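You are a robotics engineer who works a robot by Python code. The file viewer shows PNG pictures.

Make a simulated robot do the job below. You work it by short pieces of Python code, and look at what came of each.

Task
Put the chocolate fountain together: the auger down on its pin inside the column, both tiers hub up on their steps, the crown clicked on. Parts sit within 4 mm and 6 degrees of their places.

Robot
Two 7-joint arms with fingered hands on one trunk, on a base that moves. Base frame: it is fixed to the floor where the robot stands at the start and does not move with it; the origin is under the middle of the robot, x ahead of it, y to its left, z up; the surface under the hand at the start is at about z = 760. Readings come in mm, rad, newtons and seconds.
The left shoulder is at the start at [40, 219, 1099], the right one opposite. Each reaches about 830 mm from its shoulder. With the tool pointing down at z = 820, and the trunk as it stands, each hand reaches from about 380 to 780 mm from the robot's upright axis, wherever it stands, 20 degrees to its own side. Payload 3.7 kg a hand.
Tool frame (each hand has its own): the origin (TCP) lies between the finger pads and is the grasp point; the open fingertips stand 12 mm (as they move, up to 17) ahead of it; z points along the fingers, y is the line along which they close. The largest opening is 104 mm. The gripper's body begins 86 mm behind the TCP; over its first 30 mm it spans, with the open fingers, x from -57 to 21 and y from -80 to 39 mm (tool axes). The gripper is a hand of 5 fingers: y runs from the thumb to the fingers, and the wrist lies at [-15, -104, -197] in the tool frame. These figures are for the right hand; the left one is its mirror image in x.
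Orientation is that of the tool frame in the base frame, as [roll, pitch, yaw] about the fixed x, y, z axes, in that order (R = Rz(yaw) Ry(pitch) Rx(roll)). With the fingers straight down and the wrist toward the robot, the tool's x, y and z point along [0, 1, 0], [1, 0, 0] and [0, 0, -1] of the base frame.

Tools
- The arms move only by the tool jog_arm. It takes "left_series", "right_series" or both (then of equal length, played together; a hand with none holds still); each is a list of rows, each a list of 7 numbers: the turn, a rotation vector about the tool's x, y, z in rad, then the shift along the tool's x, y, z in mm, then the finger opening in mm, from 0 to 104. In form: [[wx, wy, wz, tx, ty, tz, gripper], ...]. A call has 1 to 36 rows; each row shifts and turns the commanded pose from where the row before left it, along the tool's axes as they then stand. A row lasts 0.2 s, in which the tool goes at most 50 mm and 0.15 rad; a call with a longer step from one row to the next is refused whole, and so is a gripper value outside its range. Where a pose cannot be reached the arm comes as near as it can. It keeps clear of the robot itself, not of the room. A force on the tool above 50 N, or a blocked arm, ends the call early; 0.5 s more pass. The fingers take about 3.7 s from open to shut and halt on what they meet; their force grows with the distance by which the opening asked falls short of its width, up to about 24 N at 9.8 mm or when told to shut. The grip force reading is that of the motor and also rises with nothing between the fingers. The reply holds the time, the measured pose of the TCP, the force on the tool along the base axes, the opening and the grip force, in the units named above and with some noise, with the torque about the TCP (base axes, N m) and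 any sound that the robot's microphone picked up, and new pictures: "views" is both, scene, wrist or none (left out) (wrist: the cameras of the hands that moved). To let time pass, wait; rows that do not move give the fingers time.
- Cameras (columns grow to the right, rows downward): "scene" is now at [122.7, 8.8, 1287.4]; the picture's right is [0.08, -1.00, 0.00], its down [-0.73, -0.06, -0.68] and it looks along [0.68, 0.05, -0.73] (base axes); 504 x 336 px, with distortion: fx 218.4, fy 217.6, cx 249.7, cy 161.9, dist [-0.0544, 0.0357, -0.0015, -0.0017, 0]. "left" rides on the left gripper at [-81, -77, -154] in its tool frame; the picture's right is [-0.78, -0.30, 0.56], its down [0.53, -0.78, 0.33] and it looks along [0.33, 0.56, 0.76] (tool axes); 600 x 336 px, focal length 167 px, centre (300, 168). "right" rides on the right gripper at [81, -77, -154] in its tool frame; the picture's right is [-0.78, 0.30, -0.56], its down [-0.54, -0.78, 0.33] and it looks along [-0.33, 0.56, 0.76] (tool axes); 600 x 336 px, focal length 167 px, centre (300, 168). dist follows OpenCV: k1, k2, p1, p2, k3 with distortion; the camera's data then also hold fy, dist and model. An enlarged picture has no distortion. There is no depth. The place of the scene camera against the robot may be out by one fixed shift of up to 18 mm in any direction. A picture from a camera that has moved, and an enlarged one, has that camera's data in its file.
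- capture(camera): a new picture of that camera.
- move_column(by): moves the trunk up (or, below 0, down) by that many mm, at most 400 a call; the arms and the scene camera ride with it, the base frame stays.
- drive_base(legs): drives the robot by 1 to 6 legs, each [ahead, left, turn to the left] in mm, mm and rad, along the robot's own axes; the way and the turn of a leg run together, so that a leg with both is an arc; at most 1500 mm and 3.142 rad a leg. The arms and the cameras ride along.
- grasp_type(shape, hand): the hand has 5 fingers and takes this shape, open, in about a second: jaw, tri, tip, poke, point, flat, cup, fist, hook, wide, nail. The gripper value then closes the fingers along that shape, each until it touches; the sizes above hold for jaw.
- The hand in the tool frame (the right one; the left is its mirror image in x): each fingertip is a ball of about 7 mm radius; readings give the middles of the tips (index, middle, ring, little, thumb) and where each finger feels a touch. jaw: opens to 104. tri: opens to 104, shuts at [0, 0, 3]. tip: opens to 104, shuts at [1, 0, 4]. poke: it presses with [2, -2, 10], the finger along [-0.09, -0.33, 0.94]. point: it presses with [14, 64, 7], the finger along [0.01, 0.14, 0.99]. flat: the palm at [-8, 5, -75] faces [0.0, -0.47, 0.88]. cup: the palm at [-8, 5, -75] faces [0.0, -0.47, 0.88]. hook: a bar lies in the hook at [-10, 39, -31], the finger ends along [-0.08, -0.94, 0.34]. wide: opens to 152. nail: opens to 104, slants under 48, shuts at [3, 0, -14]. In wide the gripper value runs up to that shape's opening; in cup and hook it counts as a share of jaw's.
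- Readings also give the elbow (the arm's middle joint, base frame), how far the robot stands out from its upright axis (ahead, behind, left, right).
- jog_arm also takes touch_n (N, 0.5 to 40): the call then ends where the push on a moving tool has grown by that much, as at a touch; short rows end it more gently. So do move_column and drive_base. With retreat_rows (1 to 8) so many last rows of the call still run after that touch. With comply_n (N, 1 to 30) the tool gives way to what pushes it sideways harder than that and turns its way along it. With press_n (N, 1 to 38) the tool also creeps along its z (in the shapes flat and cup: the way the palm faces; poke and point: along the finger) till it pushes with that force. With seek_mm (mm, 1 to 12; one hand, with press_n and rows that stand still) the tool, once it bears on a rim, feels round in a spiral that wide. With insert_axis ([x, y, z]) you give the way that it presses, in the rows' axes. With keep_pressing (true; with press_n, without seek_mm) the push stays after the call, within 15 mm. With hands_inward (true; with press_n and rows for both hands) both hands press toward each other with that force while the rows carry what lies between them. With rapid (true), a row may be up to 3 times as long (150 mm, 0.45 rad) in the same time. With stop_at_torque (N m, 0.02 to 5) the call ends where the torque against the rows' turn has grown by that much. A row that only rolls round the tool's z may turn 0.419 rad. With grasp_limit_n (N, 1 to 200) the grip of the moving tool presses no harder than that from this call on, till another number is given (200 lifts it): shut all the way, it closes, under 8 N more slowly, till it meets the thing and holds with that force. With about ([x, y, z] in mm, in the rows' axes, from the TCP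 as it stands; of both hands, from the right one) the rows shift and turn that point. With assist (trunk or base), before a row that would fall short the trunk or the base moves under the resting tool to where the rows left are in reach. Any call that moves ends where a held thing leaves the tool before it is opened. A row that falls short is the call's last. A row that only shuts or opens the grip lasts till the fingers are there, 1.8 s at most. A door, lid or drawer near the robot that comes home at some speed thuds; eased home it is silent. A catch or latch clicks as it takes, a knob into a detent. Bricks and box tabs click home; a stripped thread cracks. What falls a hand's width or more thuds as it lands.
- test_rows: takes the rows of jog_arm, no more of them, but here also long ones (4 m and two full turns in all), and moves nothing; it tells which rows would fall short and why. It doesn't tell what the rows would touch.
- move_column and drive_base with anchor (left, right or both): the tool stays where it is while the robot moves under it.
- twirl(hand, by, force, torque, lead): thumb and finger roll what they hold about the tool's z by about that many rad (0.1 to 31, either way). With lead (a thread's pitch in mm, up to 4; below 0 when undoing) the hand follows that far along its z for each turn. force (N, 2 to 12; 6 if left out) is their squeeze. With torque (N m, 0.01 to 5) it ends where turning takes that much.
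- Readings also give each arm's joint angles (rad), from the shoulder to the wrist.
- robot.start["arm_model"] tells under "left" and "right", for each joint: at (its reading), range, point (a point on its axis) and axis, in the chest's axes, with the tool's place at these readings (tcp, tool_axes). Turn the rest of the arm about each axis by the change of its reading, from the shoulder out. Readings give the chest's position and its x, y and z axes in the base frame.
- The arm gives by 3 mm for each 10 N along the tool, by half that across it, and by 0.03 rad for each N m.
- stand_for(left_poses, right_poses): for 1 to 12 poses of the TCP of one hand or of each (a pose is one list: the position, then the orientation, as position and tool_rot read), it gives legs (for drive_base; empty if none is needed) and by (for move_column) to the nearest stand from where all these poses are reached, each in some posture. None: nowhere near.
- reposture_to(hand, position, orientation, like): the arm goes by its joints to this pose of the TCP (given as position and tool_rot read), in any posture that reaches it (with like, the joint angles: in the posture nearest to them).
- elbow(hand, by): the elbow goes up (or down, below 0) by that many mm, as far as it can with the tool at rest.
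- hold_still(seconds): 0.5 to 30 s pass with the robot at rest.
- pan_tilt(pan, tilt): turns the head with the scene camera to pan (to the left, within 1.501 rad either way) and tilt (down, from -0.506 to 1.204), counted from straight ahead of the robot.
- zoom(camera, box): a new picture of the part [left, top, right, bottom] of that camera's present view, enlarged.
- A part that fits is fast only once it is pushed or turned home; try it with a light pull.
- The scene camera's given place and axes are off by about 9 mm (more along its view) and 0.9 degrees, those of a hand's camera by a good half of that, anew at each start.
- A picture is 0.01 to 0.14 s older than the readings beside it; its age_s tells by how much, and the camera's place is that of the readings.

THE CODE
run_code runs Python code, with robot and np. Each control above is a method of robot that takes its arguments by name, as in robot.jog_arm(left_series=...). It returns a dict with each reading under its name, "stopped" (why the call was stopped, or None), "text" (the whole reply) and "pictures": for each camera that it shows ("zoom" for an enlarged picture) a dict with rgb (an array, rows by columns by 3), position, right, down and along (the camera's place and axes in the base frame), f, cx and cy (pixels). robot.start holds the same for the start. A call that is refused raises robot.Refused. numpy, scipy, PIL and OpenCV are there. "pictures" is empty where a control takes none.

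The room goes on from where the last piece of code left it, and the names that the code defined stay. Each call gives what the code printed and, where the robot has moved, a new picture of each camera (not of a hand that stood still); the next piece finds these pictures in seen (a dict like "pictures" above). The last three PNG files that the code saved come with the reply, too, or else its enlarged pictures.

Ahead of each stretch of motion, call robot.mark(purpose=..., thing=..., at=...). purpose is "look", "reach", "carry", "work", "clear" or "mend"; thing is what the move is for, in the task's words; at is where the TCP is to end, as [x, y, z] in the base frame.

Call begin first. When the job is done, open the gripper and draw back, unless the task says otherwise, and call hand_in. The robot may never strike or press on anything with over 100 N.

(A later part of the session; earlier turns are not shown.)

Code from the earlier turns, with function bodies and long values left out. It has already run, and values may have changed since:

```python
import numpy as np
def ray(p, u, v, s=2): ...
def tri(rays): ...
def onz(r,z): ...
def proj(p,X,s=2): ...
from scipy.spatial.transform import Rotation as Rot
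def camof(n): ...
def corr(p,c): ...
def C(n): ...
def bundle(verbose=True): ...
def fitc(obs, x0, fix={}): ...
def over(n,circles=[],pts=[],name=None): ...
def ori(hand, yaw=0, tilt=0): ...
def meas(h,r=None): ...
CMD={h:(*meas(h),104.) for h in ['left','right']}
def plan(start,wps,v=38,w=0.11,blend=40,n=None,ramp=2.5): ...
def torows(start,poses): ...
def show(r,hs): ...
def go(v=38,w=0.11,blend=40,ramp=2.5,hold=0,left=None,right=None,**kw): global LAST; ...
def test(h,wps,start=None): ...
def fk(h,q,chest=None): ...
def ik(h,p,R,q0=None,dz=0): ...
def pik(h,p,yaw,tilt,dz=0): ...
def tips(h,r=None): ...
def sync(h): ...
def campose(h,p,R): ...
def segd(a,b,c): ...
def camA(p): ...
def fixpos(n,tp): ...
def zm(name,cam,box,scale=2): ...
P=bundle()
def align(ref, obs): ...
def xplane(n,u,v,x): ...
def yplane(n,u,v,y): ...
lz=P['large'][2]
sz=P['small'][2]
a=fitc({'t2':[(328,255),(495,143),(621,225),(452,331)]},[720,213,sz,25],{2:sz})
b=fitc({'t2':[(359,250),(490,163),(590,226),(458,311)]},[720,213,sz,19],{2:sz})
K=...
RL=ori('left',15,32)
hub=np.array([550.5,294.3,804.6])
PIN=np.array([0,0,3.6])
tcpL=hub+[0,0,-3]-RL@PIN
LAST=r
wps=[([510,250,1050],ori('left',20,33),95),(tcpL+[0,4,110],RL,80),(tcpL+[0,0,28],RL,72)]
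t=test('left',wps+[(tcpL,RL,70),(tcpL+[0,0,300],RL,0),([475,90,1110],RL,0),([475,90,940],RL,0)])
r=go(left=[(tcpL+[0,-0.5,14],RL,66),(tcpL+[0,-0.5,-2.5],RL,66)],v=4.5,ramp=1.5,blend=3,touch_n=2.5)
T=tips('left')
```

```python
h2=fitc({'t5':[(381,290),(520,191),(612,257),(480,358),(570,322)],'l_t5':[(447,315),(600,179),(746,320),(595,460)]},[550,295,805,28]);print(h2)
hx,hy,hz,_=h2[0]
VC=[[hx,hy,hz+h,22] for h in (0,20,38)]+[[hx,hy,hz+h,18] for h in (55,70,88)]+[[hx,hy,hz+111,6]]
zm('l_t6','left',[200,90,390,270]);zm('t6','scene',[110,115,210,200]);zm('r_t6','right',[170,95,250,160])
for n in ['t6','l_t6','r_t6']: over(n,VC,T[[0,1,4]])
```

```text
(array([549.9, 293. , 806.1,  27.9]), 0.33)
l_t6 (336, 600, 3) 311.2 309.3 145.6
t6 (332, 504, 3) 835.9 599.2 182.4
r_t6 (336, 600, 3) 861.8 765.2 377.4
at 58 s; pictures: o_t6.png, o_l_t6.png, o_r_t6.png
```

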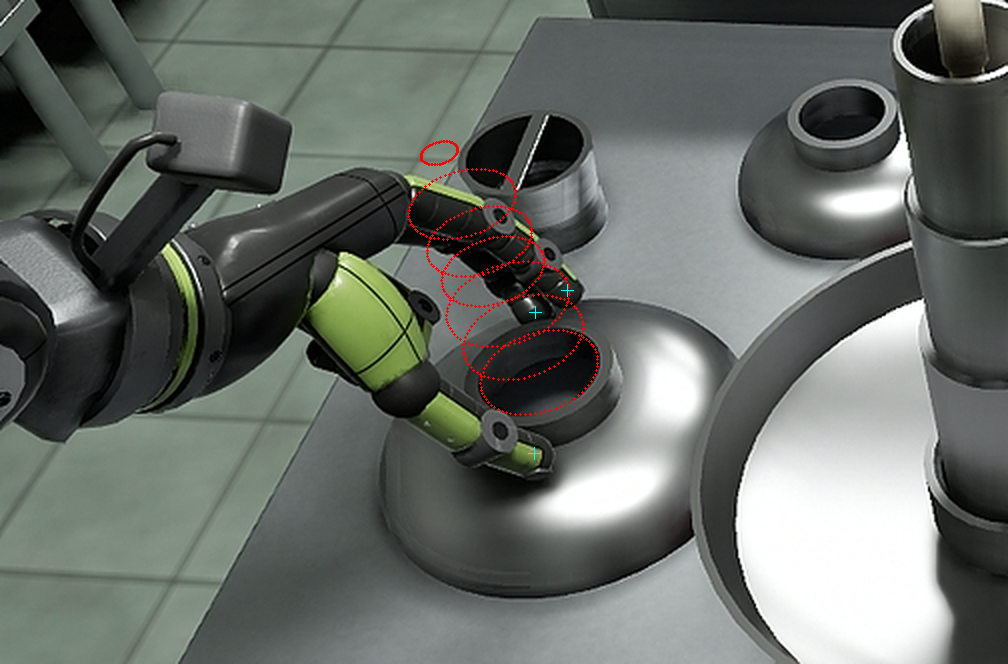

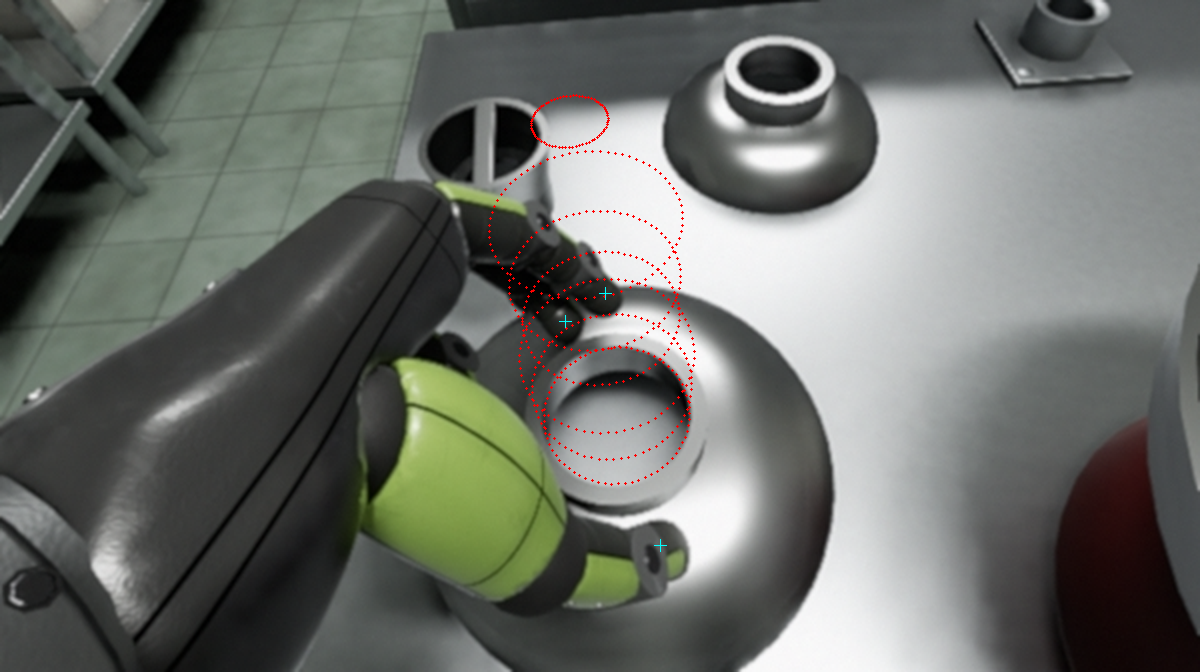

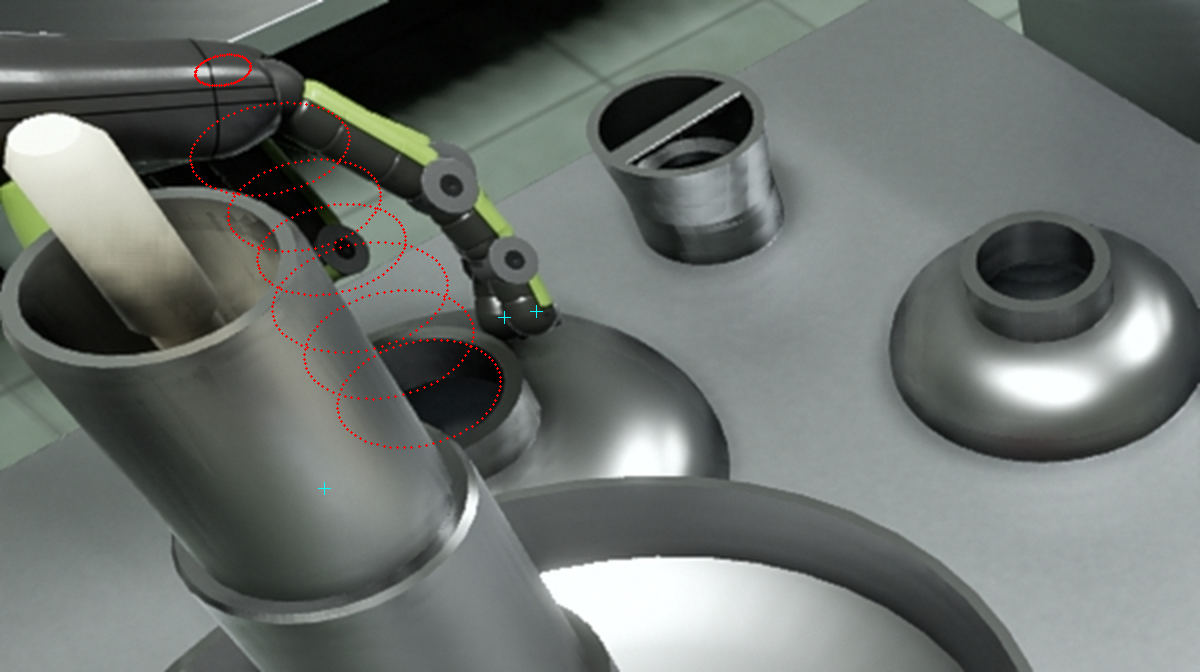

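```python
sync('left'); p,R=meas('left')
m=np.array([8.9,39.7,3.9]); mw=p+R@m
lean=Rot.from_euler('z',15,degrees=True).apply([0,1,0])
RL2=Rot.from_rotvec(lean*np.radians(-2.4)).as_matrix()@ori('left',15,29)
p2=mw+[0,0,0.7]-RL2@m
c=p2+RL2@[0,-0.5,3.6]; p2[:2]+=np.array([550.4,293.6])-c[:2]
print(p2,p2+np.array(LAST['left_fingertips'])[[0,1,4]]@RL2.T)
rows=torows(CMD['left'],plan(CMD['left'],[(p2,RL2,66)],n=2))+[[0,0,0,0,0,0,0]]*3
r=robot.jog_arm(left_series=rows,grasp_limit_n=18); LAST=r; CMD['left']=(*meas('left'),0); show(r,['left'])
zm('t7','scene',[130,140,200,195]);zm('l_t7','left',[245,150,355,260]); print(tips('left'))
```

```text
[550.3 295.4 805.7] [[591.4 296.2 808.2]
 [587.2 311.5 799.8]
 [511.  283.5 801.2]]
t 60.9 stopped: None
   left_position: [548.6, 296.7, 807.9]
   left_tool_rot: [3.087, 0.512, 1.813]
   left_contact_force: [-1.3, 0.1, 2.4]
   left_mean force: [-0.81, 0.01, 1.92]
   left_wrist_torque: [-0.04, -0.23, -0.03]
   left_gripper_width: 44.6
   left_gripper_force: 18.4
   left_shape: tri
   left_fingertips: [[-10.2, 27.4, 3.2], [9.1, 32.4, 3.8], [23.7, -8.0, -62.7], [36.0, -8.6, -69.3], [0.7, -31.3, 3.0]]
   left_touch: [[-6.9, 27.0, 9.1], [7.4, 28.0, 4.9], -, -, [-0.7, -26.2, 2.9]]
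   left_joint angles: [0.974, 1.183, -1.237, 1.751, 0.958, -0.597, 1.197]
   left_elbow: [158.2, 506.1, 1027.1]
   left joints allow a turn about the tool's z of: [0.175, -2.967]
   trunk travel left (down, up): [-335.0, 136.0]
t7 (332, 504, 3) 1296.5 759.2 131.4
l_t7 (336, 600, 3) 509.2 300.0 55.0
[[577.7 293.9 811.4]
 [578.5 311.2 801.7]
 [525.3 343.6 850.5]
 [521.  356.9 850.2]
 [518.8 287.6 803.5]]
at 61 s; pictures: scene, left, t7.png, l_t7.png
```

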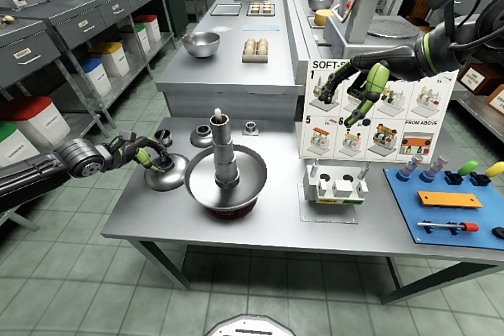

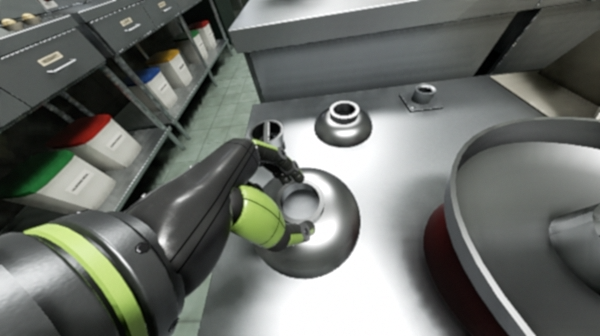

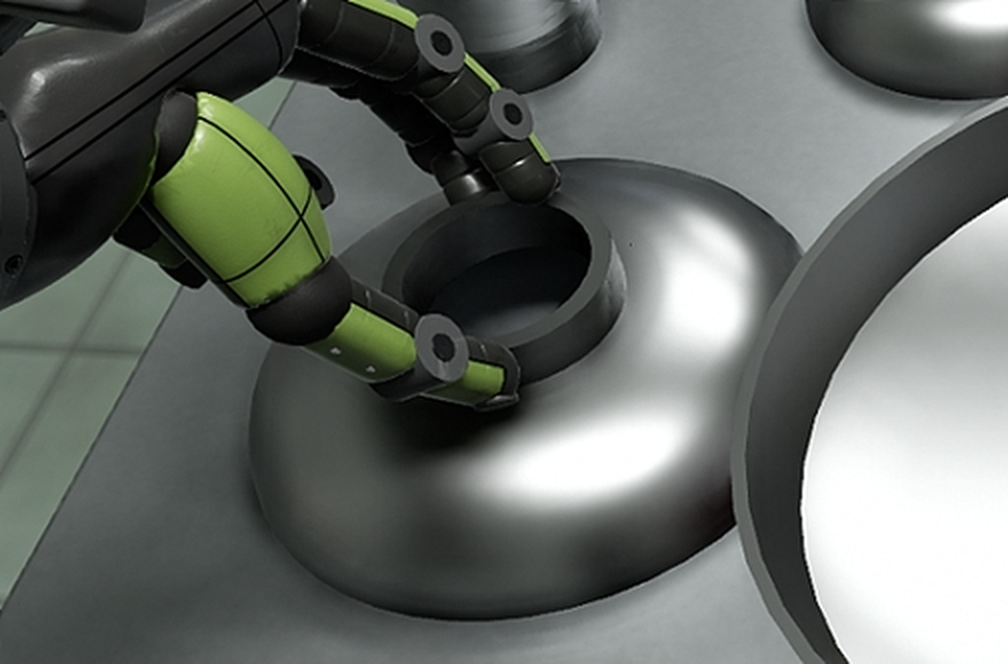

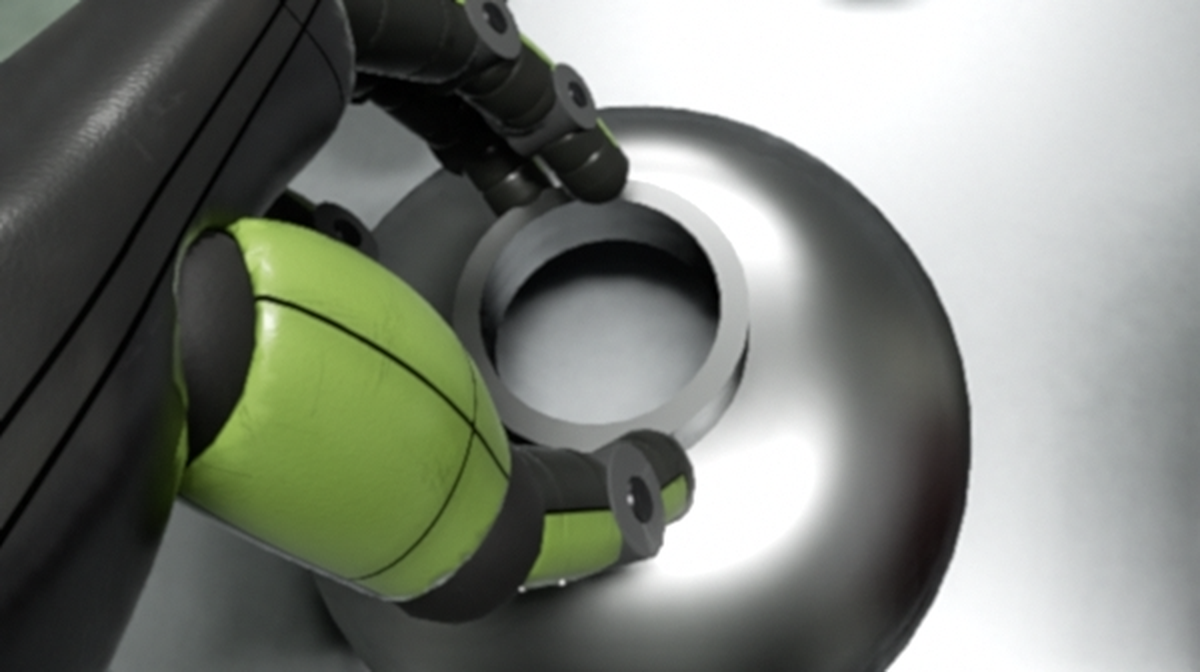

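```python
p=np.array([476.2,91.4,1061.5]);R=Rot.from_euler('xyz',[-3.133,0.605,2.019]).as_matrix()
print('gripping: mid DIP',xplane('r_a12',238,118,1),'edge',xplane('r_a12',290,172,1),xplane('r_a12',303,140,1),xplane('r_a12',245,175,1),'link',xplane('r_a12',350,185,5),xplane('r_a12',420,168,5))
for y in (0,10,20,30): print(y,yplane('a12',184,353,y),yplane('a12',118,380,y))
# dome profile from silhouettes (axisymmetric): lowest z reached at each radius by silhouette rays
cen=np.array([551.5,294.0])
sil=[('t1',580,73),('t1',700,97),('t1',780,142),('t1',300,175),('t1',230,252),('t1',190,335),('t1',178,400)]
out={}
for n,u,v in sil:
    o,d=ray(C(n),u,v); X=o+np.outer(np.linspace(550,900,3500),d); rr=np.linalg.norm(X[:,:2]-cen,axis=1)
    for r_ in (45,50,55,60,65,70,74):
        k=abs(rr-r_)<0.1
        if k.any(): out[r_]=min(out.get(r_,999),round(float(X[k,2].min()-804.6),1))
print(sorted(out.items()))
p,R=meas('left')
VC=[[hx,hy,hz+h,22] for h in (0,20,38)]+[[hx,hy,hz+h,18] for h in (55,70,88)]+[[hx,hy,hz+111,6]]
zm('l_t8','left',[200,90,390,270]);over('l_t8',VC)
for y in (10,15,25):
    pik('left',[550,296,801],y,48);pik('left',[475,90,1110],y,48);pik('left',[475,90,940],y,48)
```

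```text
gripping: mid DIP [  1.   -4.5 -41.3] edge [  1.   -6.4 -33.2] [  1.   -0.4 -35.5] [  1.  -11.6 -35.6] link [  5.    0.7 -28.6] [  5.   11.9 -25.6]
0 [ 36.1   0.  -36.9] [ 48.1   0.  -42. ]
10 [ 39.4  10.  -31.6] [ 51.7  10.  -36.9]
20 [ 42.6  20.  -26.4] [ 55.3  20.  -31.9]
30 [ 45.9  30.  -21.1] [ 59.   30.  -26.8]
[(45, -6.3), (50, -11.8), (55, -17.1), (60, -22.1), (65, -27.1), (70, -33.0), (74, -40.5)]
l_t8 (336, 600, 3) 311.2 309.3 145.6
left [550, 296, 801] 10 48 err 0.0 margin 1.00 [0.42, 0.98, -0.48, 1.52, 1.59, -0.66, 0.4] [130.4 477.3 937.2]
left [475, 90, 1110] 10 48 err 0.0 margin 0.39 [1.6, 0.97, -1.11, 2.12, 1.29, -1.13, 1.7] [ 233.2  470.1 1111.9]
left [475, 90, 940] 10 48 err 0.0 margin 0.29 [0.89, 0.96, -0.91, 2.22, 0.81, -0.97, 1.66] [199.  469.1 984.7]
left [550, 296, 801] 15 48 err 0.0 margin 0.92 [0.54, 1.11, -0.76, 1.59, 1.54, -0.44, 0.64] [130.3 497.1 974.7]
left [475, 90, 1110] 15 48 err 0.0 margin 0.35 [1.63, 0.96, -1.13, 2.16, 1.21, -1.19, 1.83] [ 236.5  467.1 1117.6]
left [475, 90, 940] 15 48 err 0.0 margin 0.25 [0.85, 0.92, -0.87, 2.26, 0.69, -1.08, 1.76] [201.9 461.1 972. ]
left [550, 296, 801] 25 48 err 0.0 margin 0.79 [0.57, 1.17, -0.88, 1.72, 0.92, -0.38, 1.39] [125.2 504.  987.5]
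left [475, 90, 1110] 25 48 err 0.0 margin 0.29 [1.71, 0.91, -1.21, 2.22, 1.08, -1.33, 2.09] [ 247.   456.6 1133.7]
left [475, 90, 940] 25 48 err 0.0 margin 0.18 [0.81, 0.82, -0.85, 2.33, 0.5, -1.31, 1.94] [213.3 441.  951.7]
at 61 s; pictures: l_t8.png, o_l_t8.png
```

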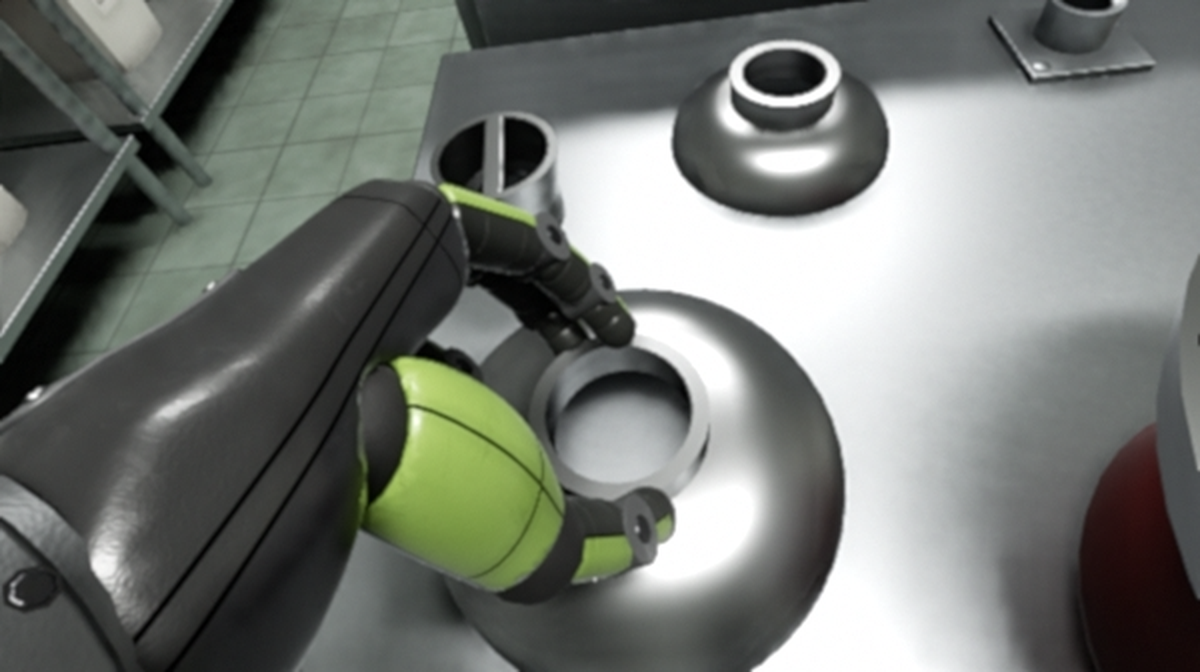

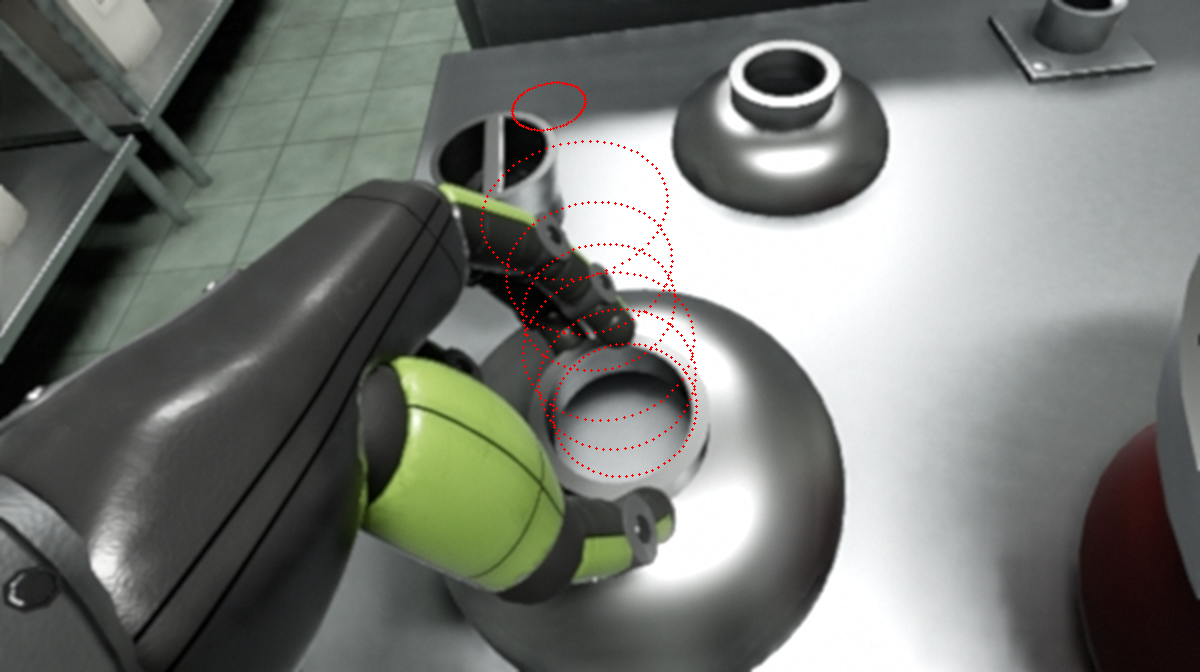

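```python
RL=ori('left',15,45)
hub=np.array([550.0,293.5,805.4]); PIN=np.array([-0.3,-0.5,3.4])
tcpL=hub+[0,0,-5.5]-RL@PIN
robot.mark(purpose='mend',thing='large tier',at=[float(x) for x in tcpL])
p,R=meas('left')
r=robot.jog_arm(left_series=[[0,0,0,0,0,0,68]]); LAST=r; CMD['left']=(*meas('left'),68)
r=go(left=[(p+[0,0,14],ori('left',15,33),72),(tcpL+[0,0,30],RL,78)],v=14,w=0.09)
r=robot.grasp_type(shape='tip',hand='left'); LAST=r; CMD['left']=(*meas('left'),104.); show(r,['left'])
zm('t9','scene',[130,140,200,195]);zm('l_t9','left',[245,150,355,260])
T=tips('left')
for n in ['t9','l_t9']: over(n,[[*hub,28],[*hub,23.2]],T[[0,4]])
```

```text
left err [ 0.1 -0.2 -1.2] [-0.13, 0.12, 0.05]
t 63.9 stopped: None
   left_position: [549.9, 296.0, 830.9]
   left_tool_rot: [-3.138, 0.787, 1.836]
   left_contact_force: [-0.5, 1.6, 0.2]
   left_wrist_torque: [0.01, -0.04, 0.0]
   left_gripper_width: 78.2
   left_gripper_force: 0.1
   left_shape: tri
   left_fingertips: [[-9.3, 46.2, 3.8], [9.0, 44.6, 3.7], [24.7, -6.8, -56.0], [35.4, -8.6, -62.9], [0.5, -47.0, 4.1]]
   left_joint angles: [0.937, 1.239, -1.22, 1.676, 1.494, -0.377, 0.857]
   left_elbow: [139.6, 514.6, 1033.2]
   left joints allow a turn about the tool's z of: [0.0, -2.618]
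   trunk travel left (down, up): [-335.0, 136.0]
t 64.8 stopped: None
   left_position: [550.4, 295.9, 831.3]
   left_tool_rot: [-3.14, 0.786, 1.836]
   left_contact_force: [0.1, 0.0, 0.2]
   left_wrist_torque: [-0.01, 0.0, 0.0]
   left_gripper_width: 97.6
   left_gripper_force: 0.1
   left_shape: tip
   left_fingertips: [[-1.9, 58.0, 2.6], [9.7, -2.9, -43.3], [24.7, -6.8, -56.0], [35.4, -8.6, -62.9], [-0.3, -59.0, 0.6]]
   left_joint angles: [0.939, 1.237, -1.22, 1.674, 1.492, -0.379, 0.857]
   left_elbow: [139.6, 514.6, 1033.2]
   trunk travel left (down, up): [-335.0, 136.0]
t9 (332, 504, 3) 1296.5 759.2 131.4
l_t9 (336, 600, 3) 509.2 300.0 55.0
at 65 s; pictures: scene, left, l_t9.png, o_t9.png, o_l_t9.png
```

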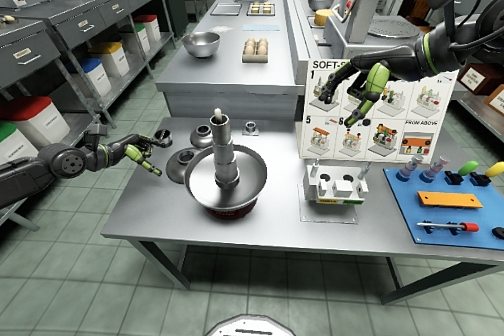

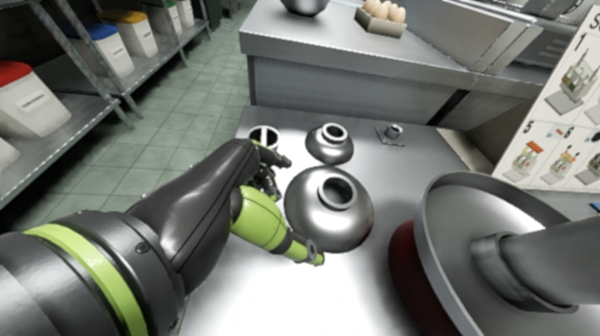

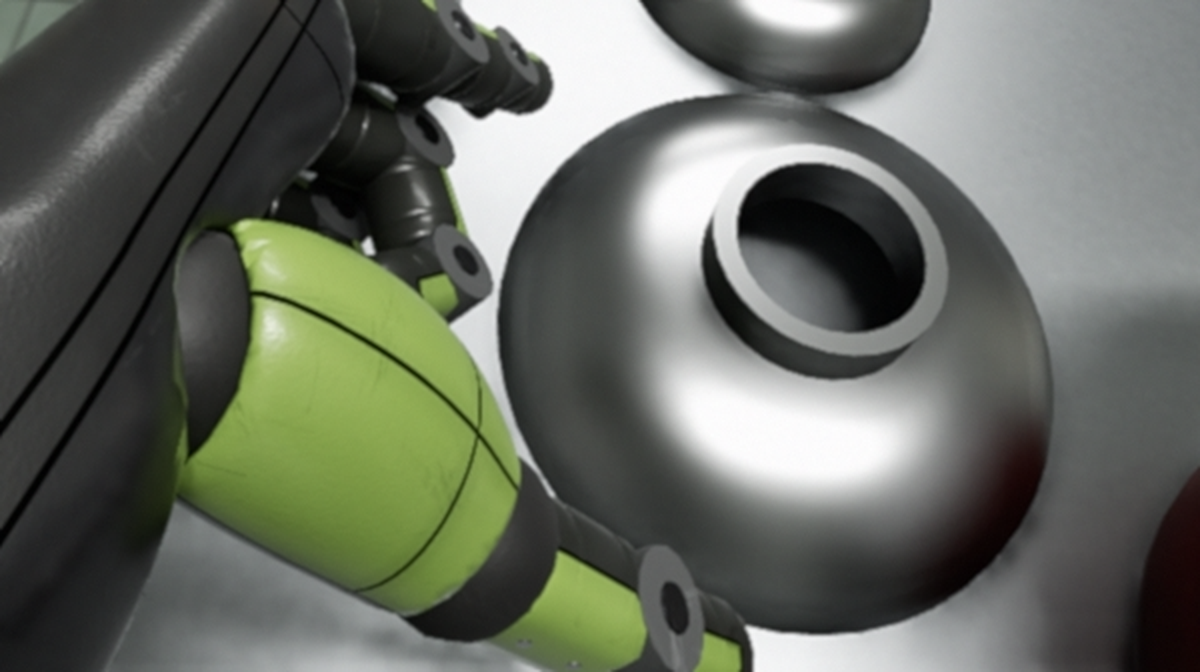

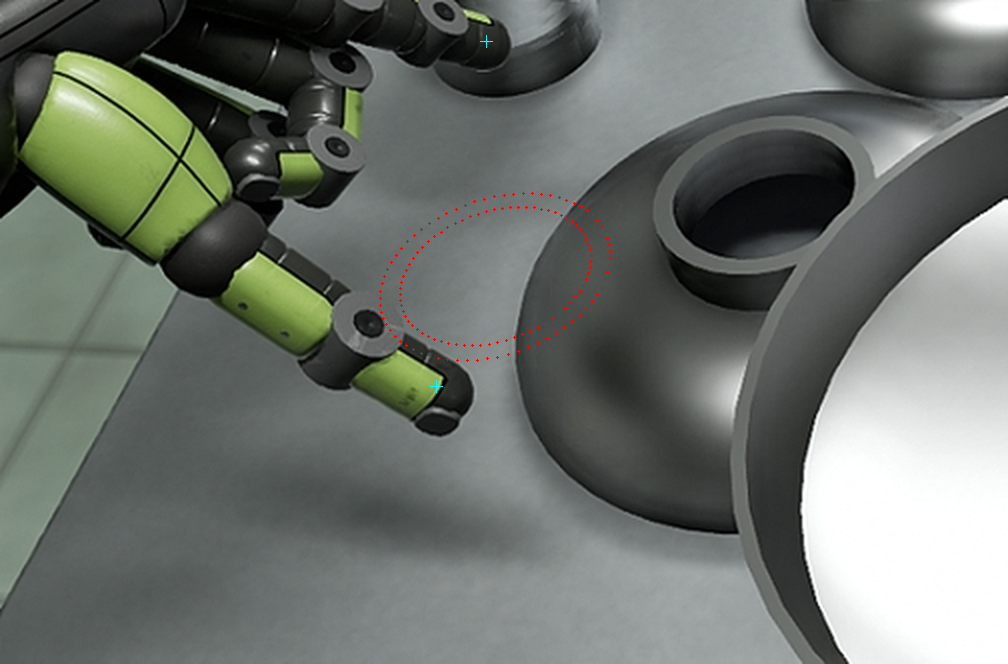

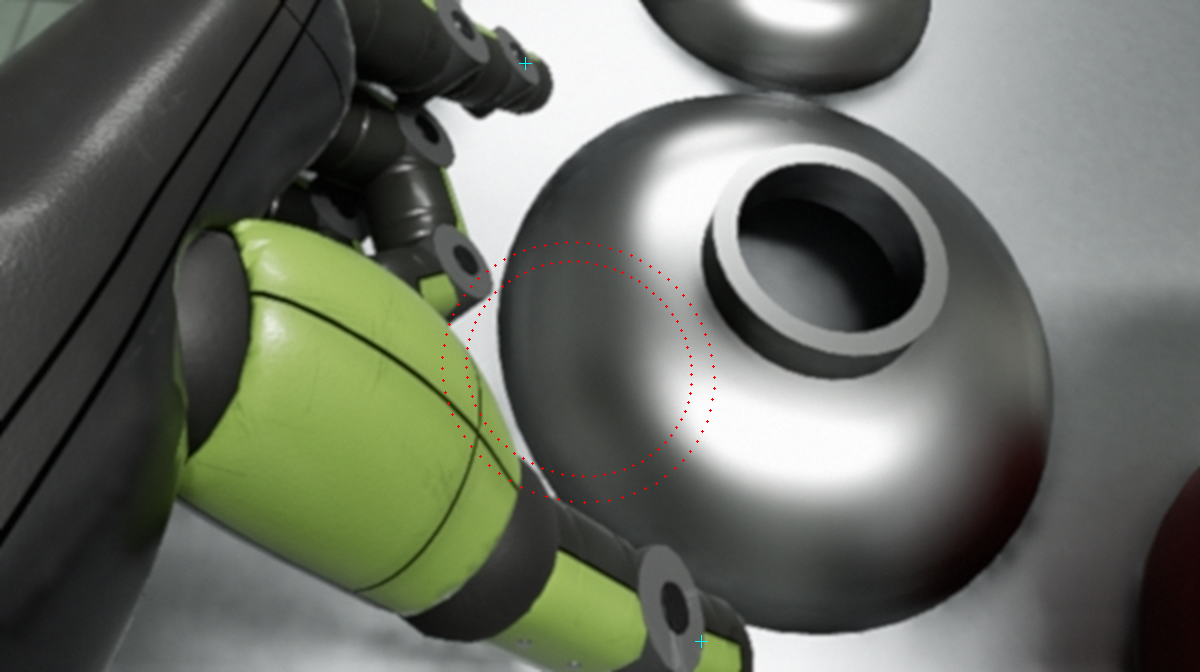

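```python
h2=fitc({'t9':[(653,212),(785,116),(873,170),(740,274),(690,150)],'l_t9':[(712,225),(805,143),(948,272),(850,355),(760,315),(900,180)]},[590,230,805,28]);print(h2)
print(fitc({'l_t9':[(712,225),(805,143),(948,272),(850,355),(760,315),(900,180)]},[590,230,805,28],{2:805.4}))
print(fitc({'t9':[(516,345),(600,495),(720,533)],'l_t9':[(497,320),(815,634),(1053,395),(1000,555)]},[590,230,760,76]))
zm('t10','scene',[140,115,240,195]);zm('l_t10','left',[235,105,395,255]);zm('r_t10','right',[180,90,290,165])
for n in ['t10','l_t10','r_t10']: over(n,[h2[0],[*P['small'],24.8],[*P['crown'],28.6]],T[[0,4]])
```

```text
(array([582.2, 233.8, 805.1,  28.1]), 0.22)
(array([581.9, 234. , 805.4,  28.2]), 0.14)
(array([582.9, 233.1, 760.8,  75.5]), 0.6)
t10 (332, 504, 3) 892.0 498.0 193.8
l_t10 (336, 600, 3) 373.4 266.4 141.1
r_t10 (336, 600, 3) 746.9 591.2 349.4
at 65 s; pictures: o_t10.png, o_l_t10.png, o_r_t10.png
```

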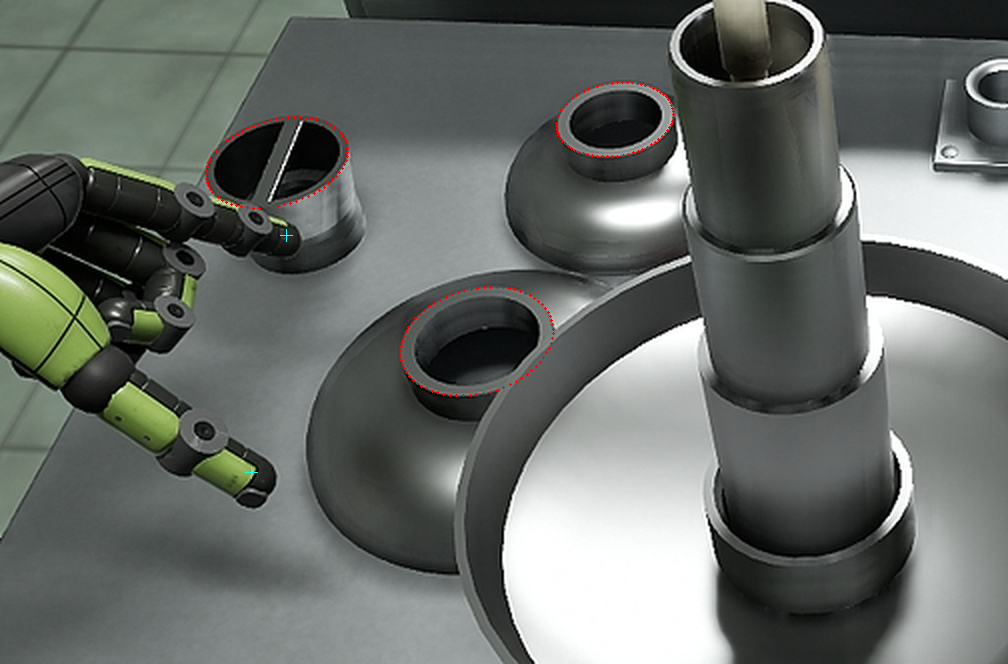

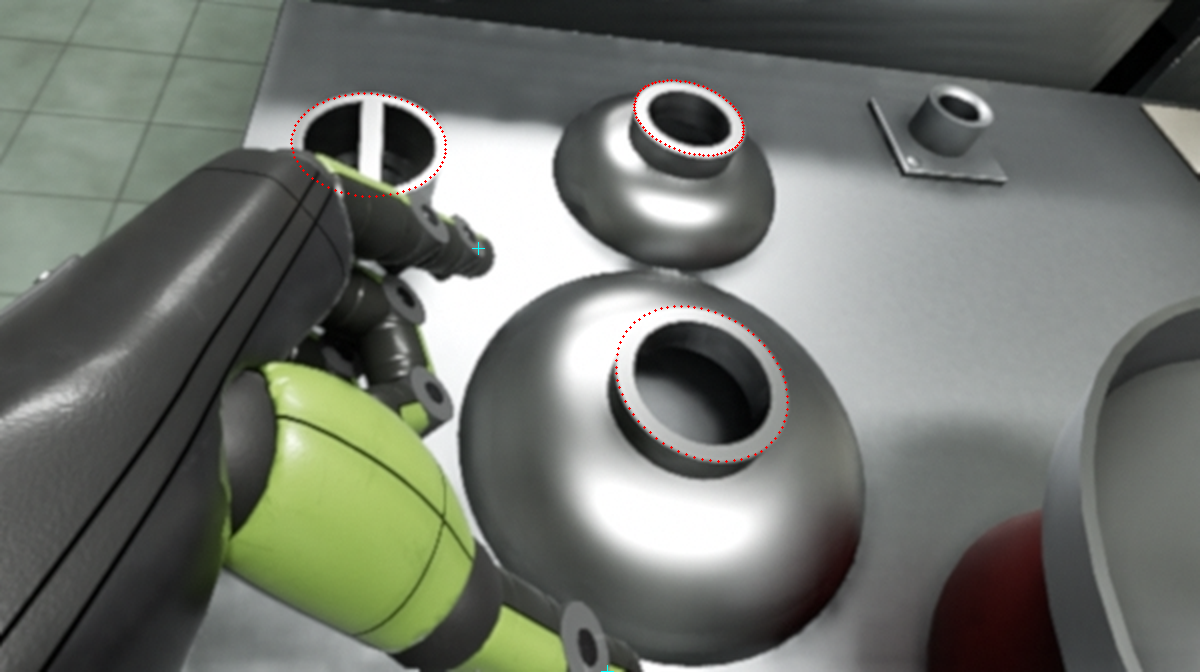

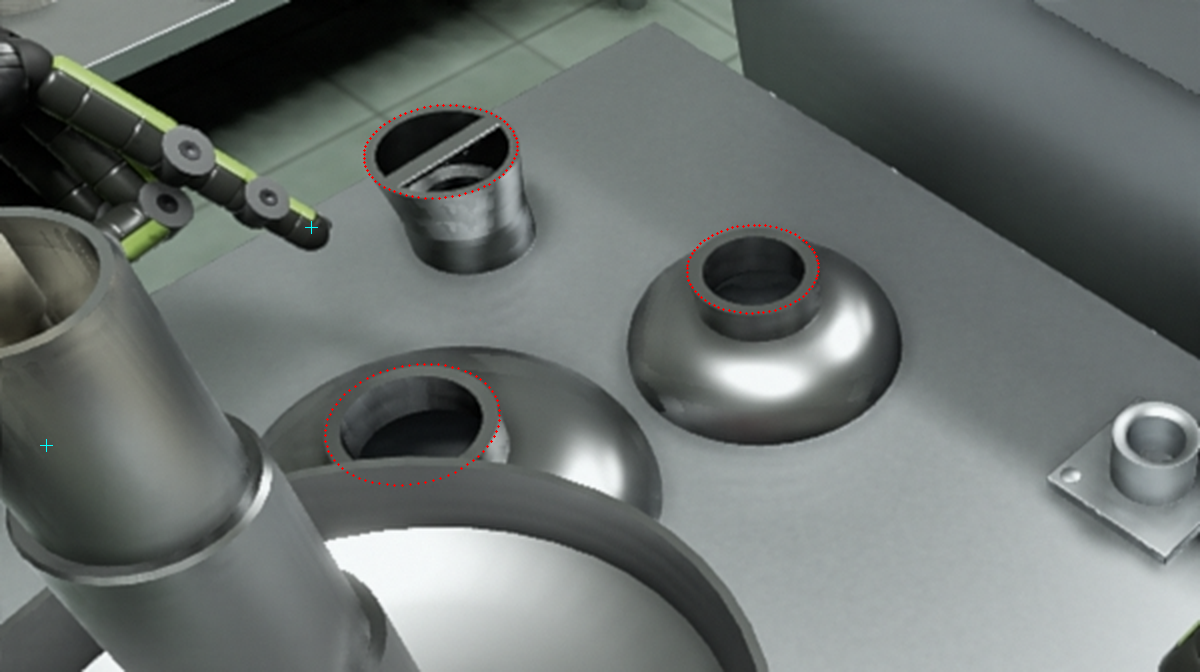

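```python
hub=np.array([582.6,234.2,805.4])
tcpL=hub+[0,0,-6]-RL@PIN
robot.mark(purpose='reach',thing='large tier',at=[float(x) for x in tcpL])
sync('left')
r=go(left=[(tcpL+[0,0,30],RL,74),(tcpL+[0,0,16],RL,68)],v=22,blend=10)
print(tips('left'))
sync('left')
r=go(left=[(tcpL,RL,68)],v=4,ramp=1,touch_n=3)
zm('t11','scene',[150,135,220,190]);zm('l_t11','left',[245,150,355,260])
T=tips('left');print(T)
for n in ['t11','l_t11']: over(n,[[*hub,28],[*hub[:2],hub[2]-6,28]],[T[0],T[4],(T[0]+T[4])/2])
```

```text
left err [-0.6 -0.4  1. ] [-0.13, 0.12, -0.35]
t 67.2 stopped: None
   left_position: [581.8, 236.5, 818.6]
   left_tool_rot: [-3.138, 0.787, 1.829]
   left_contact_force: [0.8, 0.1, -0.4]
   left_wrist_torque: [0.01, 0.0, 0.0]
   left_gripper_width: 69.2
   left_gripper_force: 0.1
   left_shape: tip
   left_fingertips: [[0.1, 40.3, 4.3], [9.1, -4.1, -46.9], [25.3, -7.1, -55.0], [37.2, -7.9, -62.3], [-0.2, -40.6, 3.6]]
   left_joint angles: [0.951, 1.058, -1.208, 1.623, 1.19, -0.431, 1.122]
   left_elbow: [183.2, 482.9, 1005.6]
   left joints allow a turn about the tool's z of: [0.0, -2.443]
   trunk travel left (down, up): [-335.0, 136.0]
[[621.5 243.8 815.4]
 [567.9 273.8 845.3]
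 [560.6 289.7 839.5]
 [556.4 302.6 836.3]
 [543.2 223.6 816.3]]
left err [-1.7 -0.1 -0.8] [0.11, -0.12, -0.0]
t 69.0 stopped: None
   left_position: [580.7, 236.8, 800.8]
   left_tool_rot: [3.138, 0.784, 1.83]
   left_contact_force: [0.2, 0.1, 0.0]
   left_wrist_torque: [0.03, 0.0, 0.01]
   left_gripper_width: 71.1
   left_gripper_force: 6.6
   left_shape: tip
   left_fingertips: [[-0.6, 40.8, 4.0], [9.1, -4.1, -46.9], [25.3, -7.1, -55.0], [37.3, -7.7, -60.5], [-0.9, -42.3, 3.4]]
   left_touch: [[5.0, 44.3, 10.8], -, -, -, -]
   left_joint angles: [0.942, 1.045, -1.246, 1.599, 1.152, -0.384, 1.15]
   left_elbow: [187.4, 483.3, 998.7]
   left joints allow a turn about the tool's z of: [0.0, -2.443]
   trunk travel left (down, up): [-335.0, 136.0]
t11 (332, 504, 3) 1300.5 639.8 161.6
l_t11 (336, 600, 3) 509.2 300.0 55.0
[[621.  244.2 798.5]
 [566.4 273.9 827.6]
 [559.1 289.8 821.9]
 [555.3 301.6 817.3]
 [540.6 222.9 798.9]]
at 69 s; pictures: scene, left, l_t11.png, o_t11.png, o_l_t11.png
```

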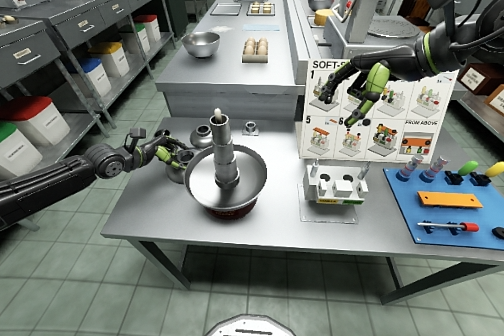

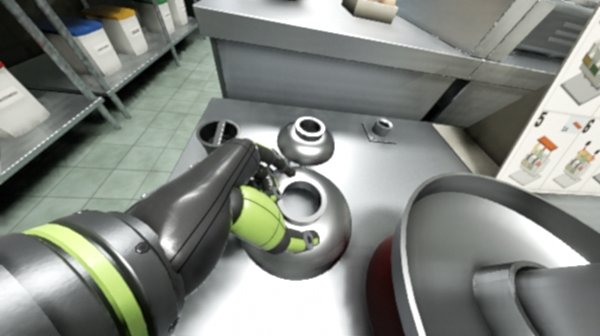

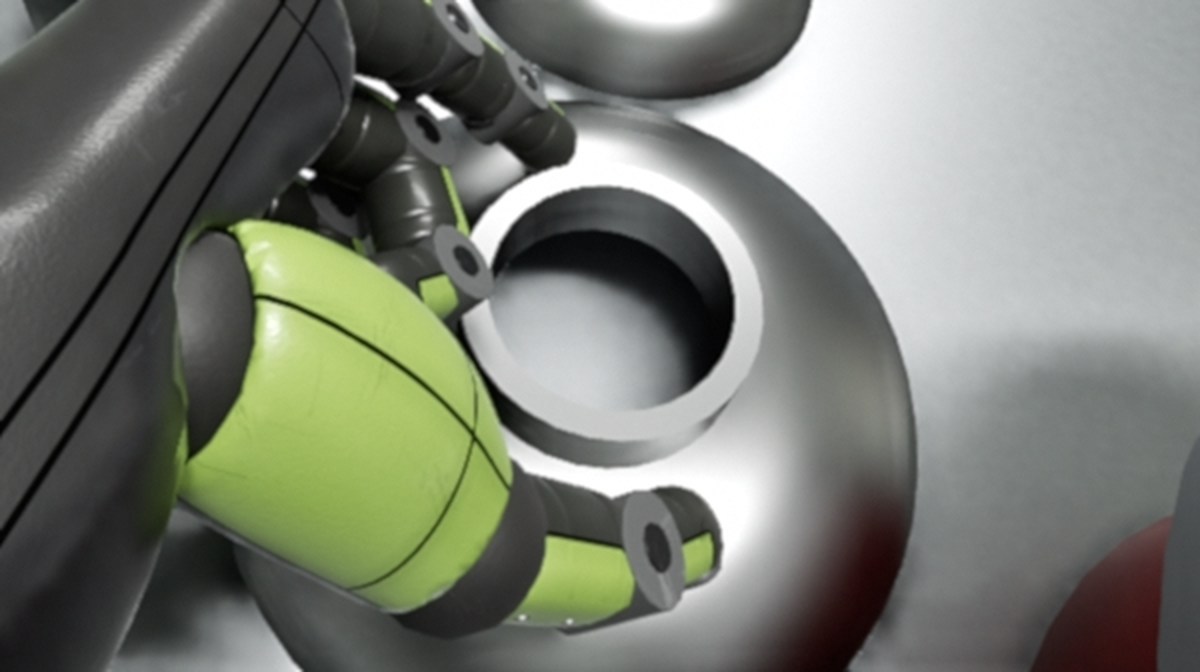

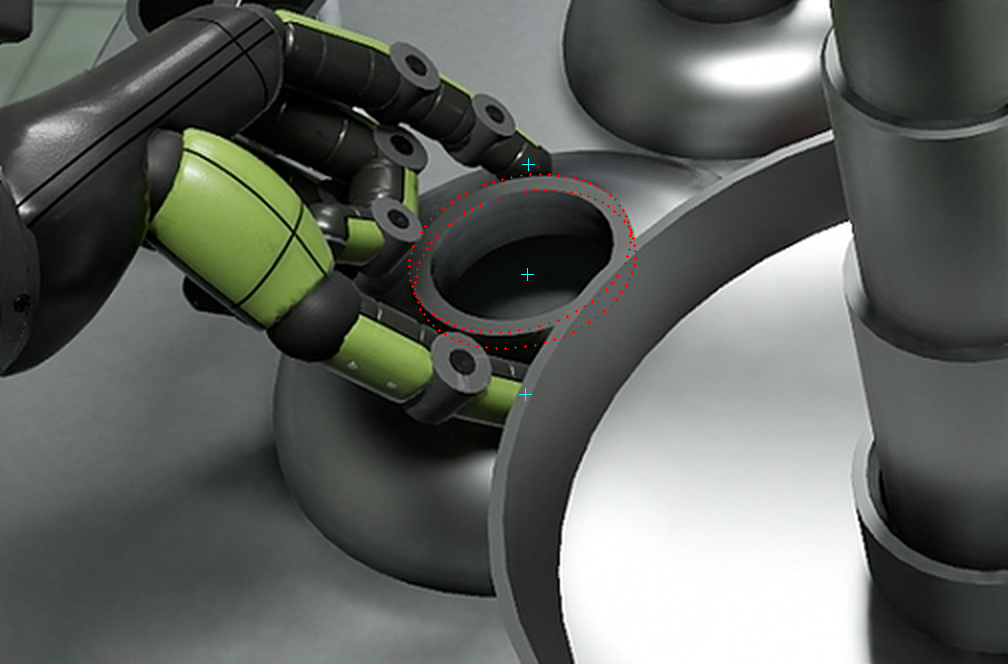

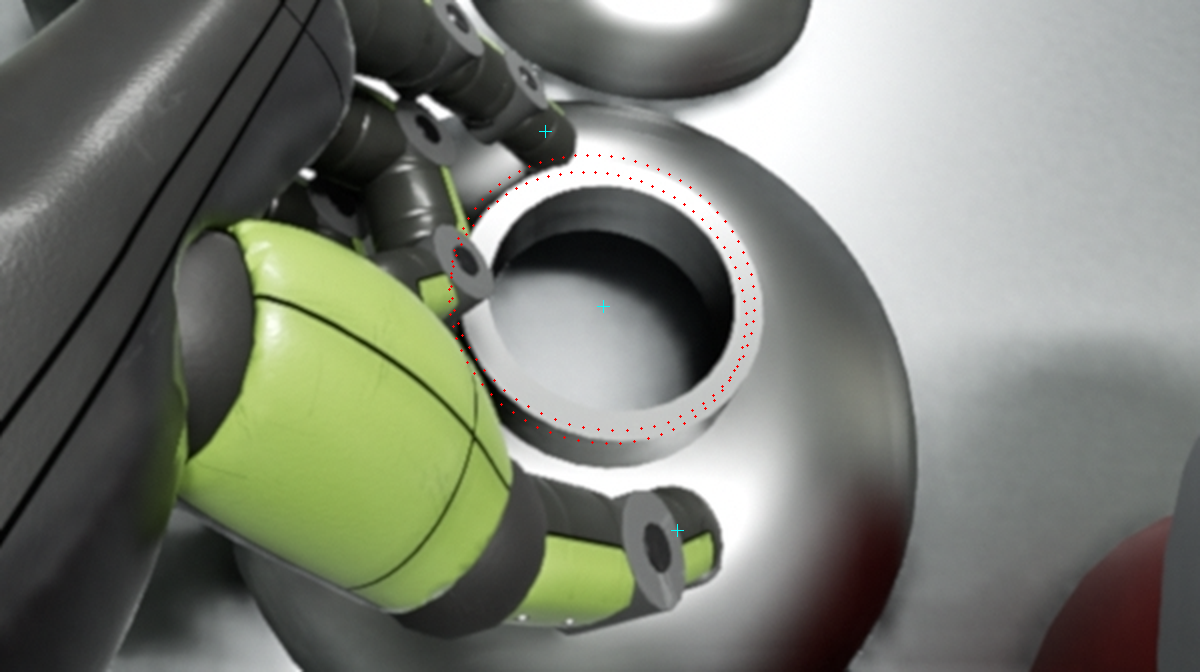

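```python
sync('left'); p,R=meas('left')
rows=torows(CMD['left'],[(p+[0.3,-0.6,0.8],R,68)])+[[0,0,0,0,0,0,0]]*3
r=robot.jog_arm(left_series=rows,grasp_limit_n=20); LAST=r; CMD['left']=(*meas('left'),0); show(r,['left'])
zm('t12','scene',[150,135,220,190]);zm('l_t12','left',[245,150,355,260]); print(tips('left'))
```

```text
t 70.1 stopped: None
   left_position: [581.4, 236.4, 801.2]
   left_tool_rot: [3.141, 0.785, 1.83]
   left_contact_force: [-0.8, 0.5, 2.6]
   left_mean force: [-0.41, 0.34, 2.66]
   left_wrist_torque: [-0.01, 0.06, -0.01]
   left_gripper_width: 47.4
   left_gripper_force: 20.2
   left_shape: tip
   left_fingertips: [[-1.3, 31.3, 4.4], [8.9, -4.1, -57.5], [23.4, -5.4, -65.3], [36.7, -7.6, -69.1], [-1.9, -32.5, 2.2]]
   left_touch: [[-0.7, 28.2, 3.7], -, -, -, [-0.7, -28.7, 4.5]]
   left_joint angles: [0.944, 1.045, -1.246, 1.6, 1.155, -0.387, 1.148]
   left_elbow: [187.4, 483.3, 998.7]
   left joints allow a turn about the tool's z of: [0.0, -2.443]
   trunk travel left (down, up): [-335.0, 136.0]
t12 (332, 504, 3) 1300.5 639.8 161.6
l_t12 (336, 600, 3) 509.2 300.0 55.0
[[612.7 240.5 799. ]
 [565.4 280.7 835.6]
 [560.1 295.6 830.9]
 [554.8 306.7 824.1]
 [550.7 225.3 801. ]]
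at 70 s; pictures: scene, left, t12.png, l_t12.png
```

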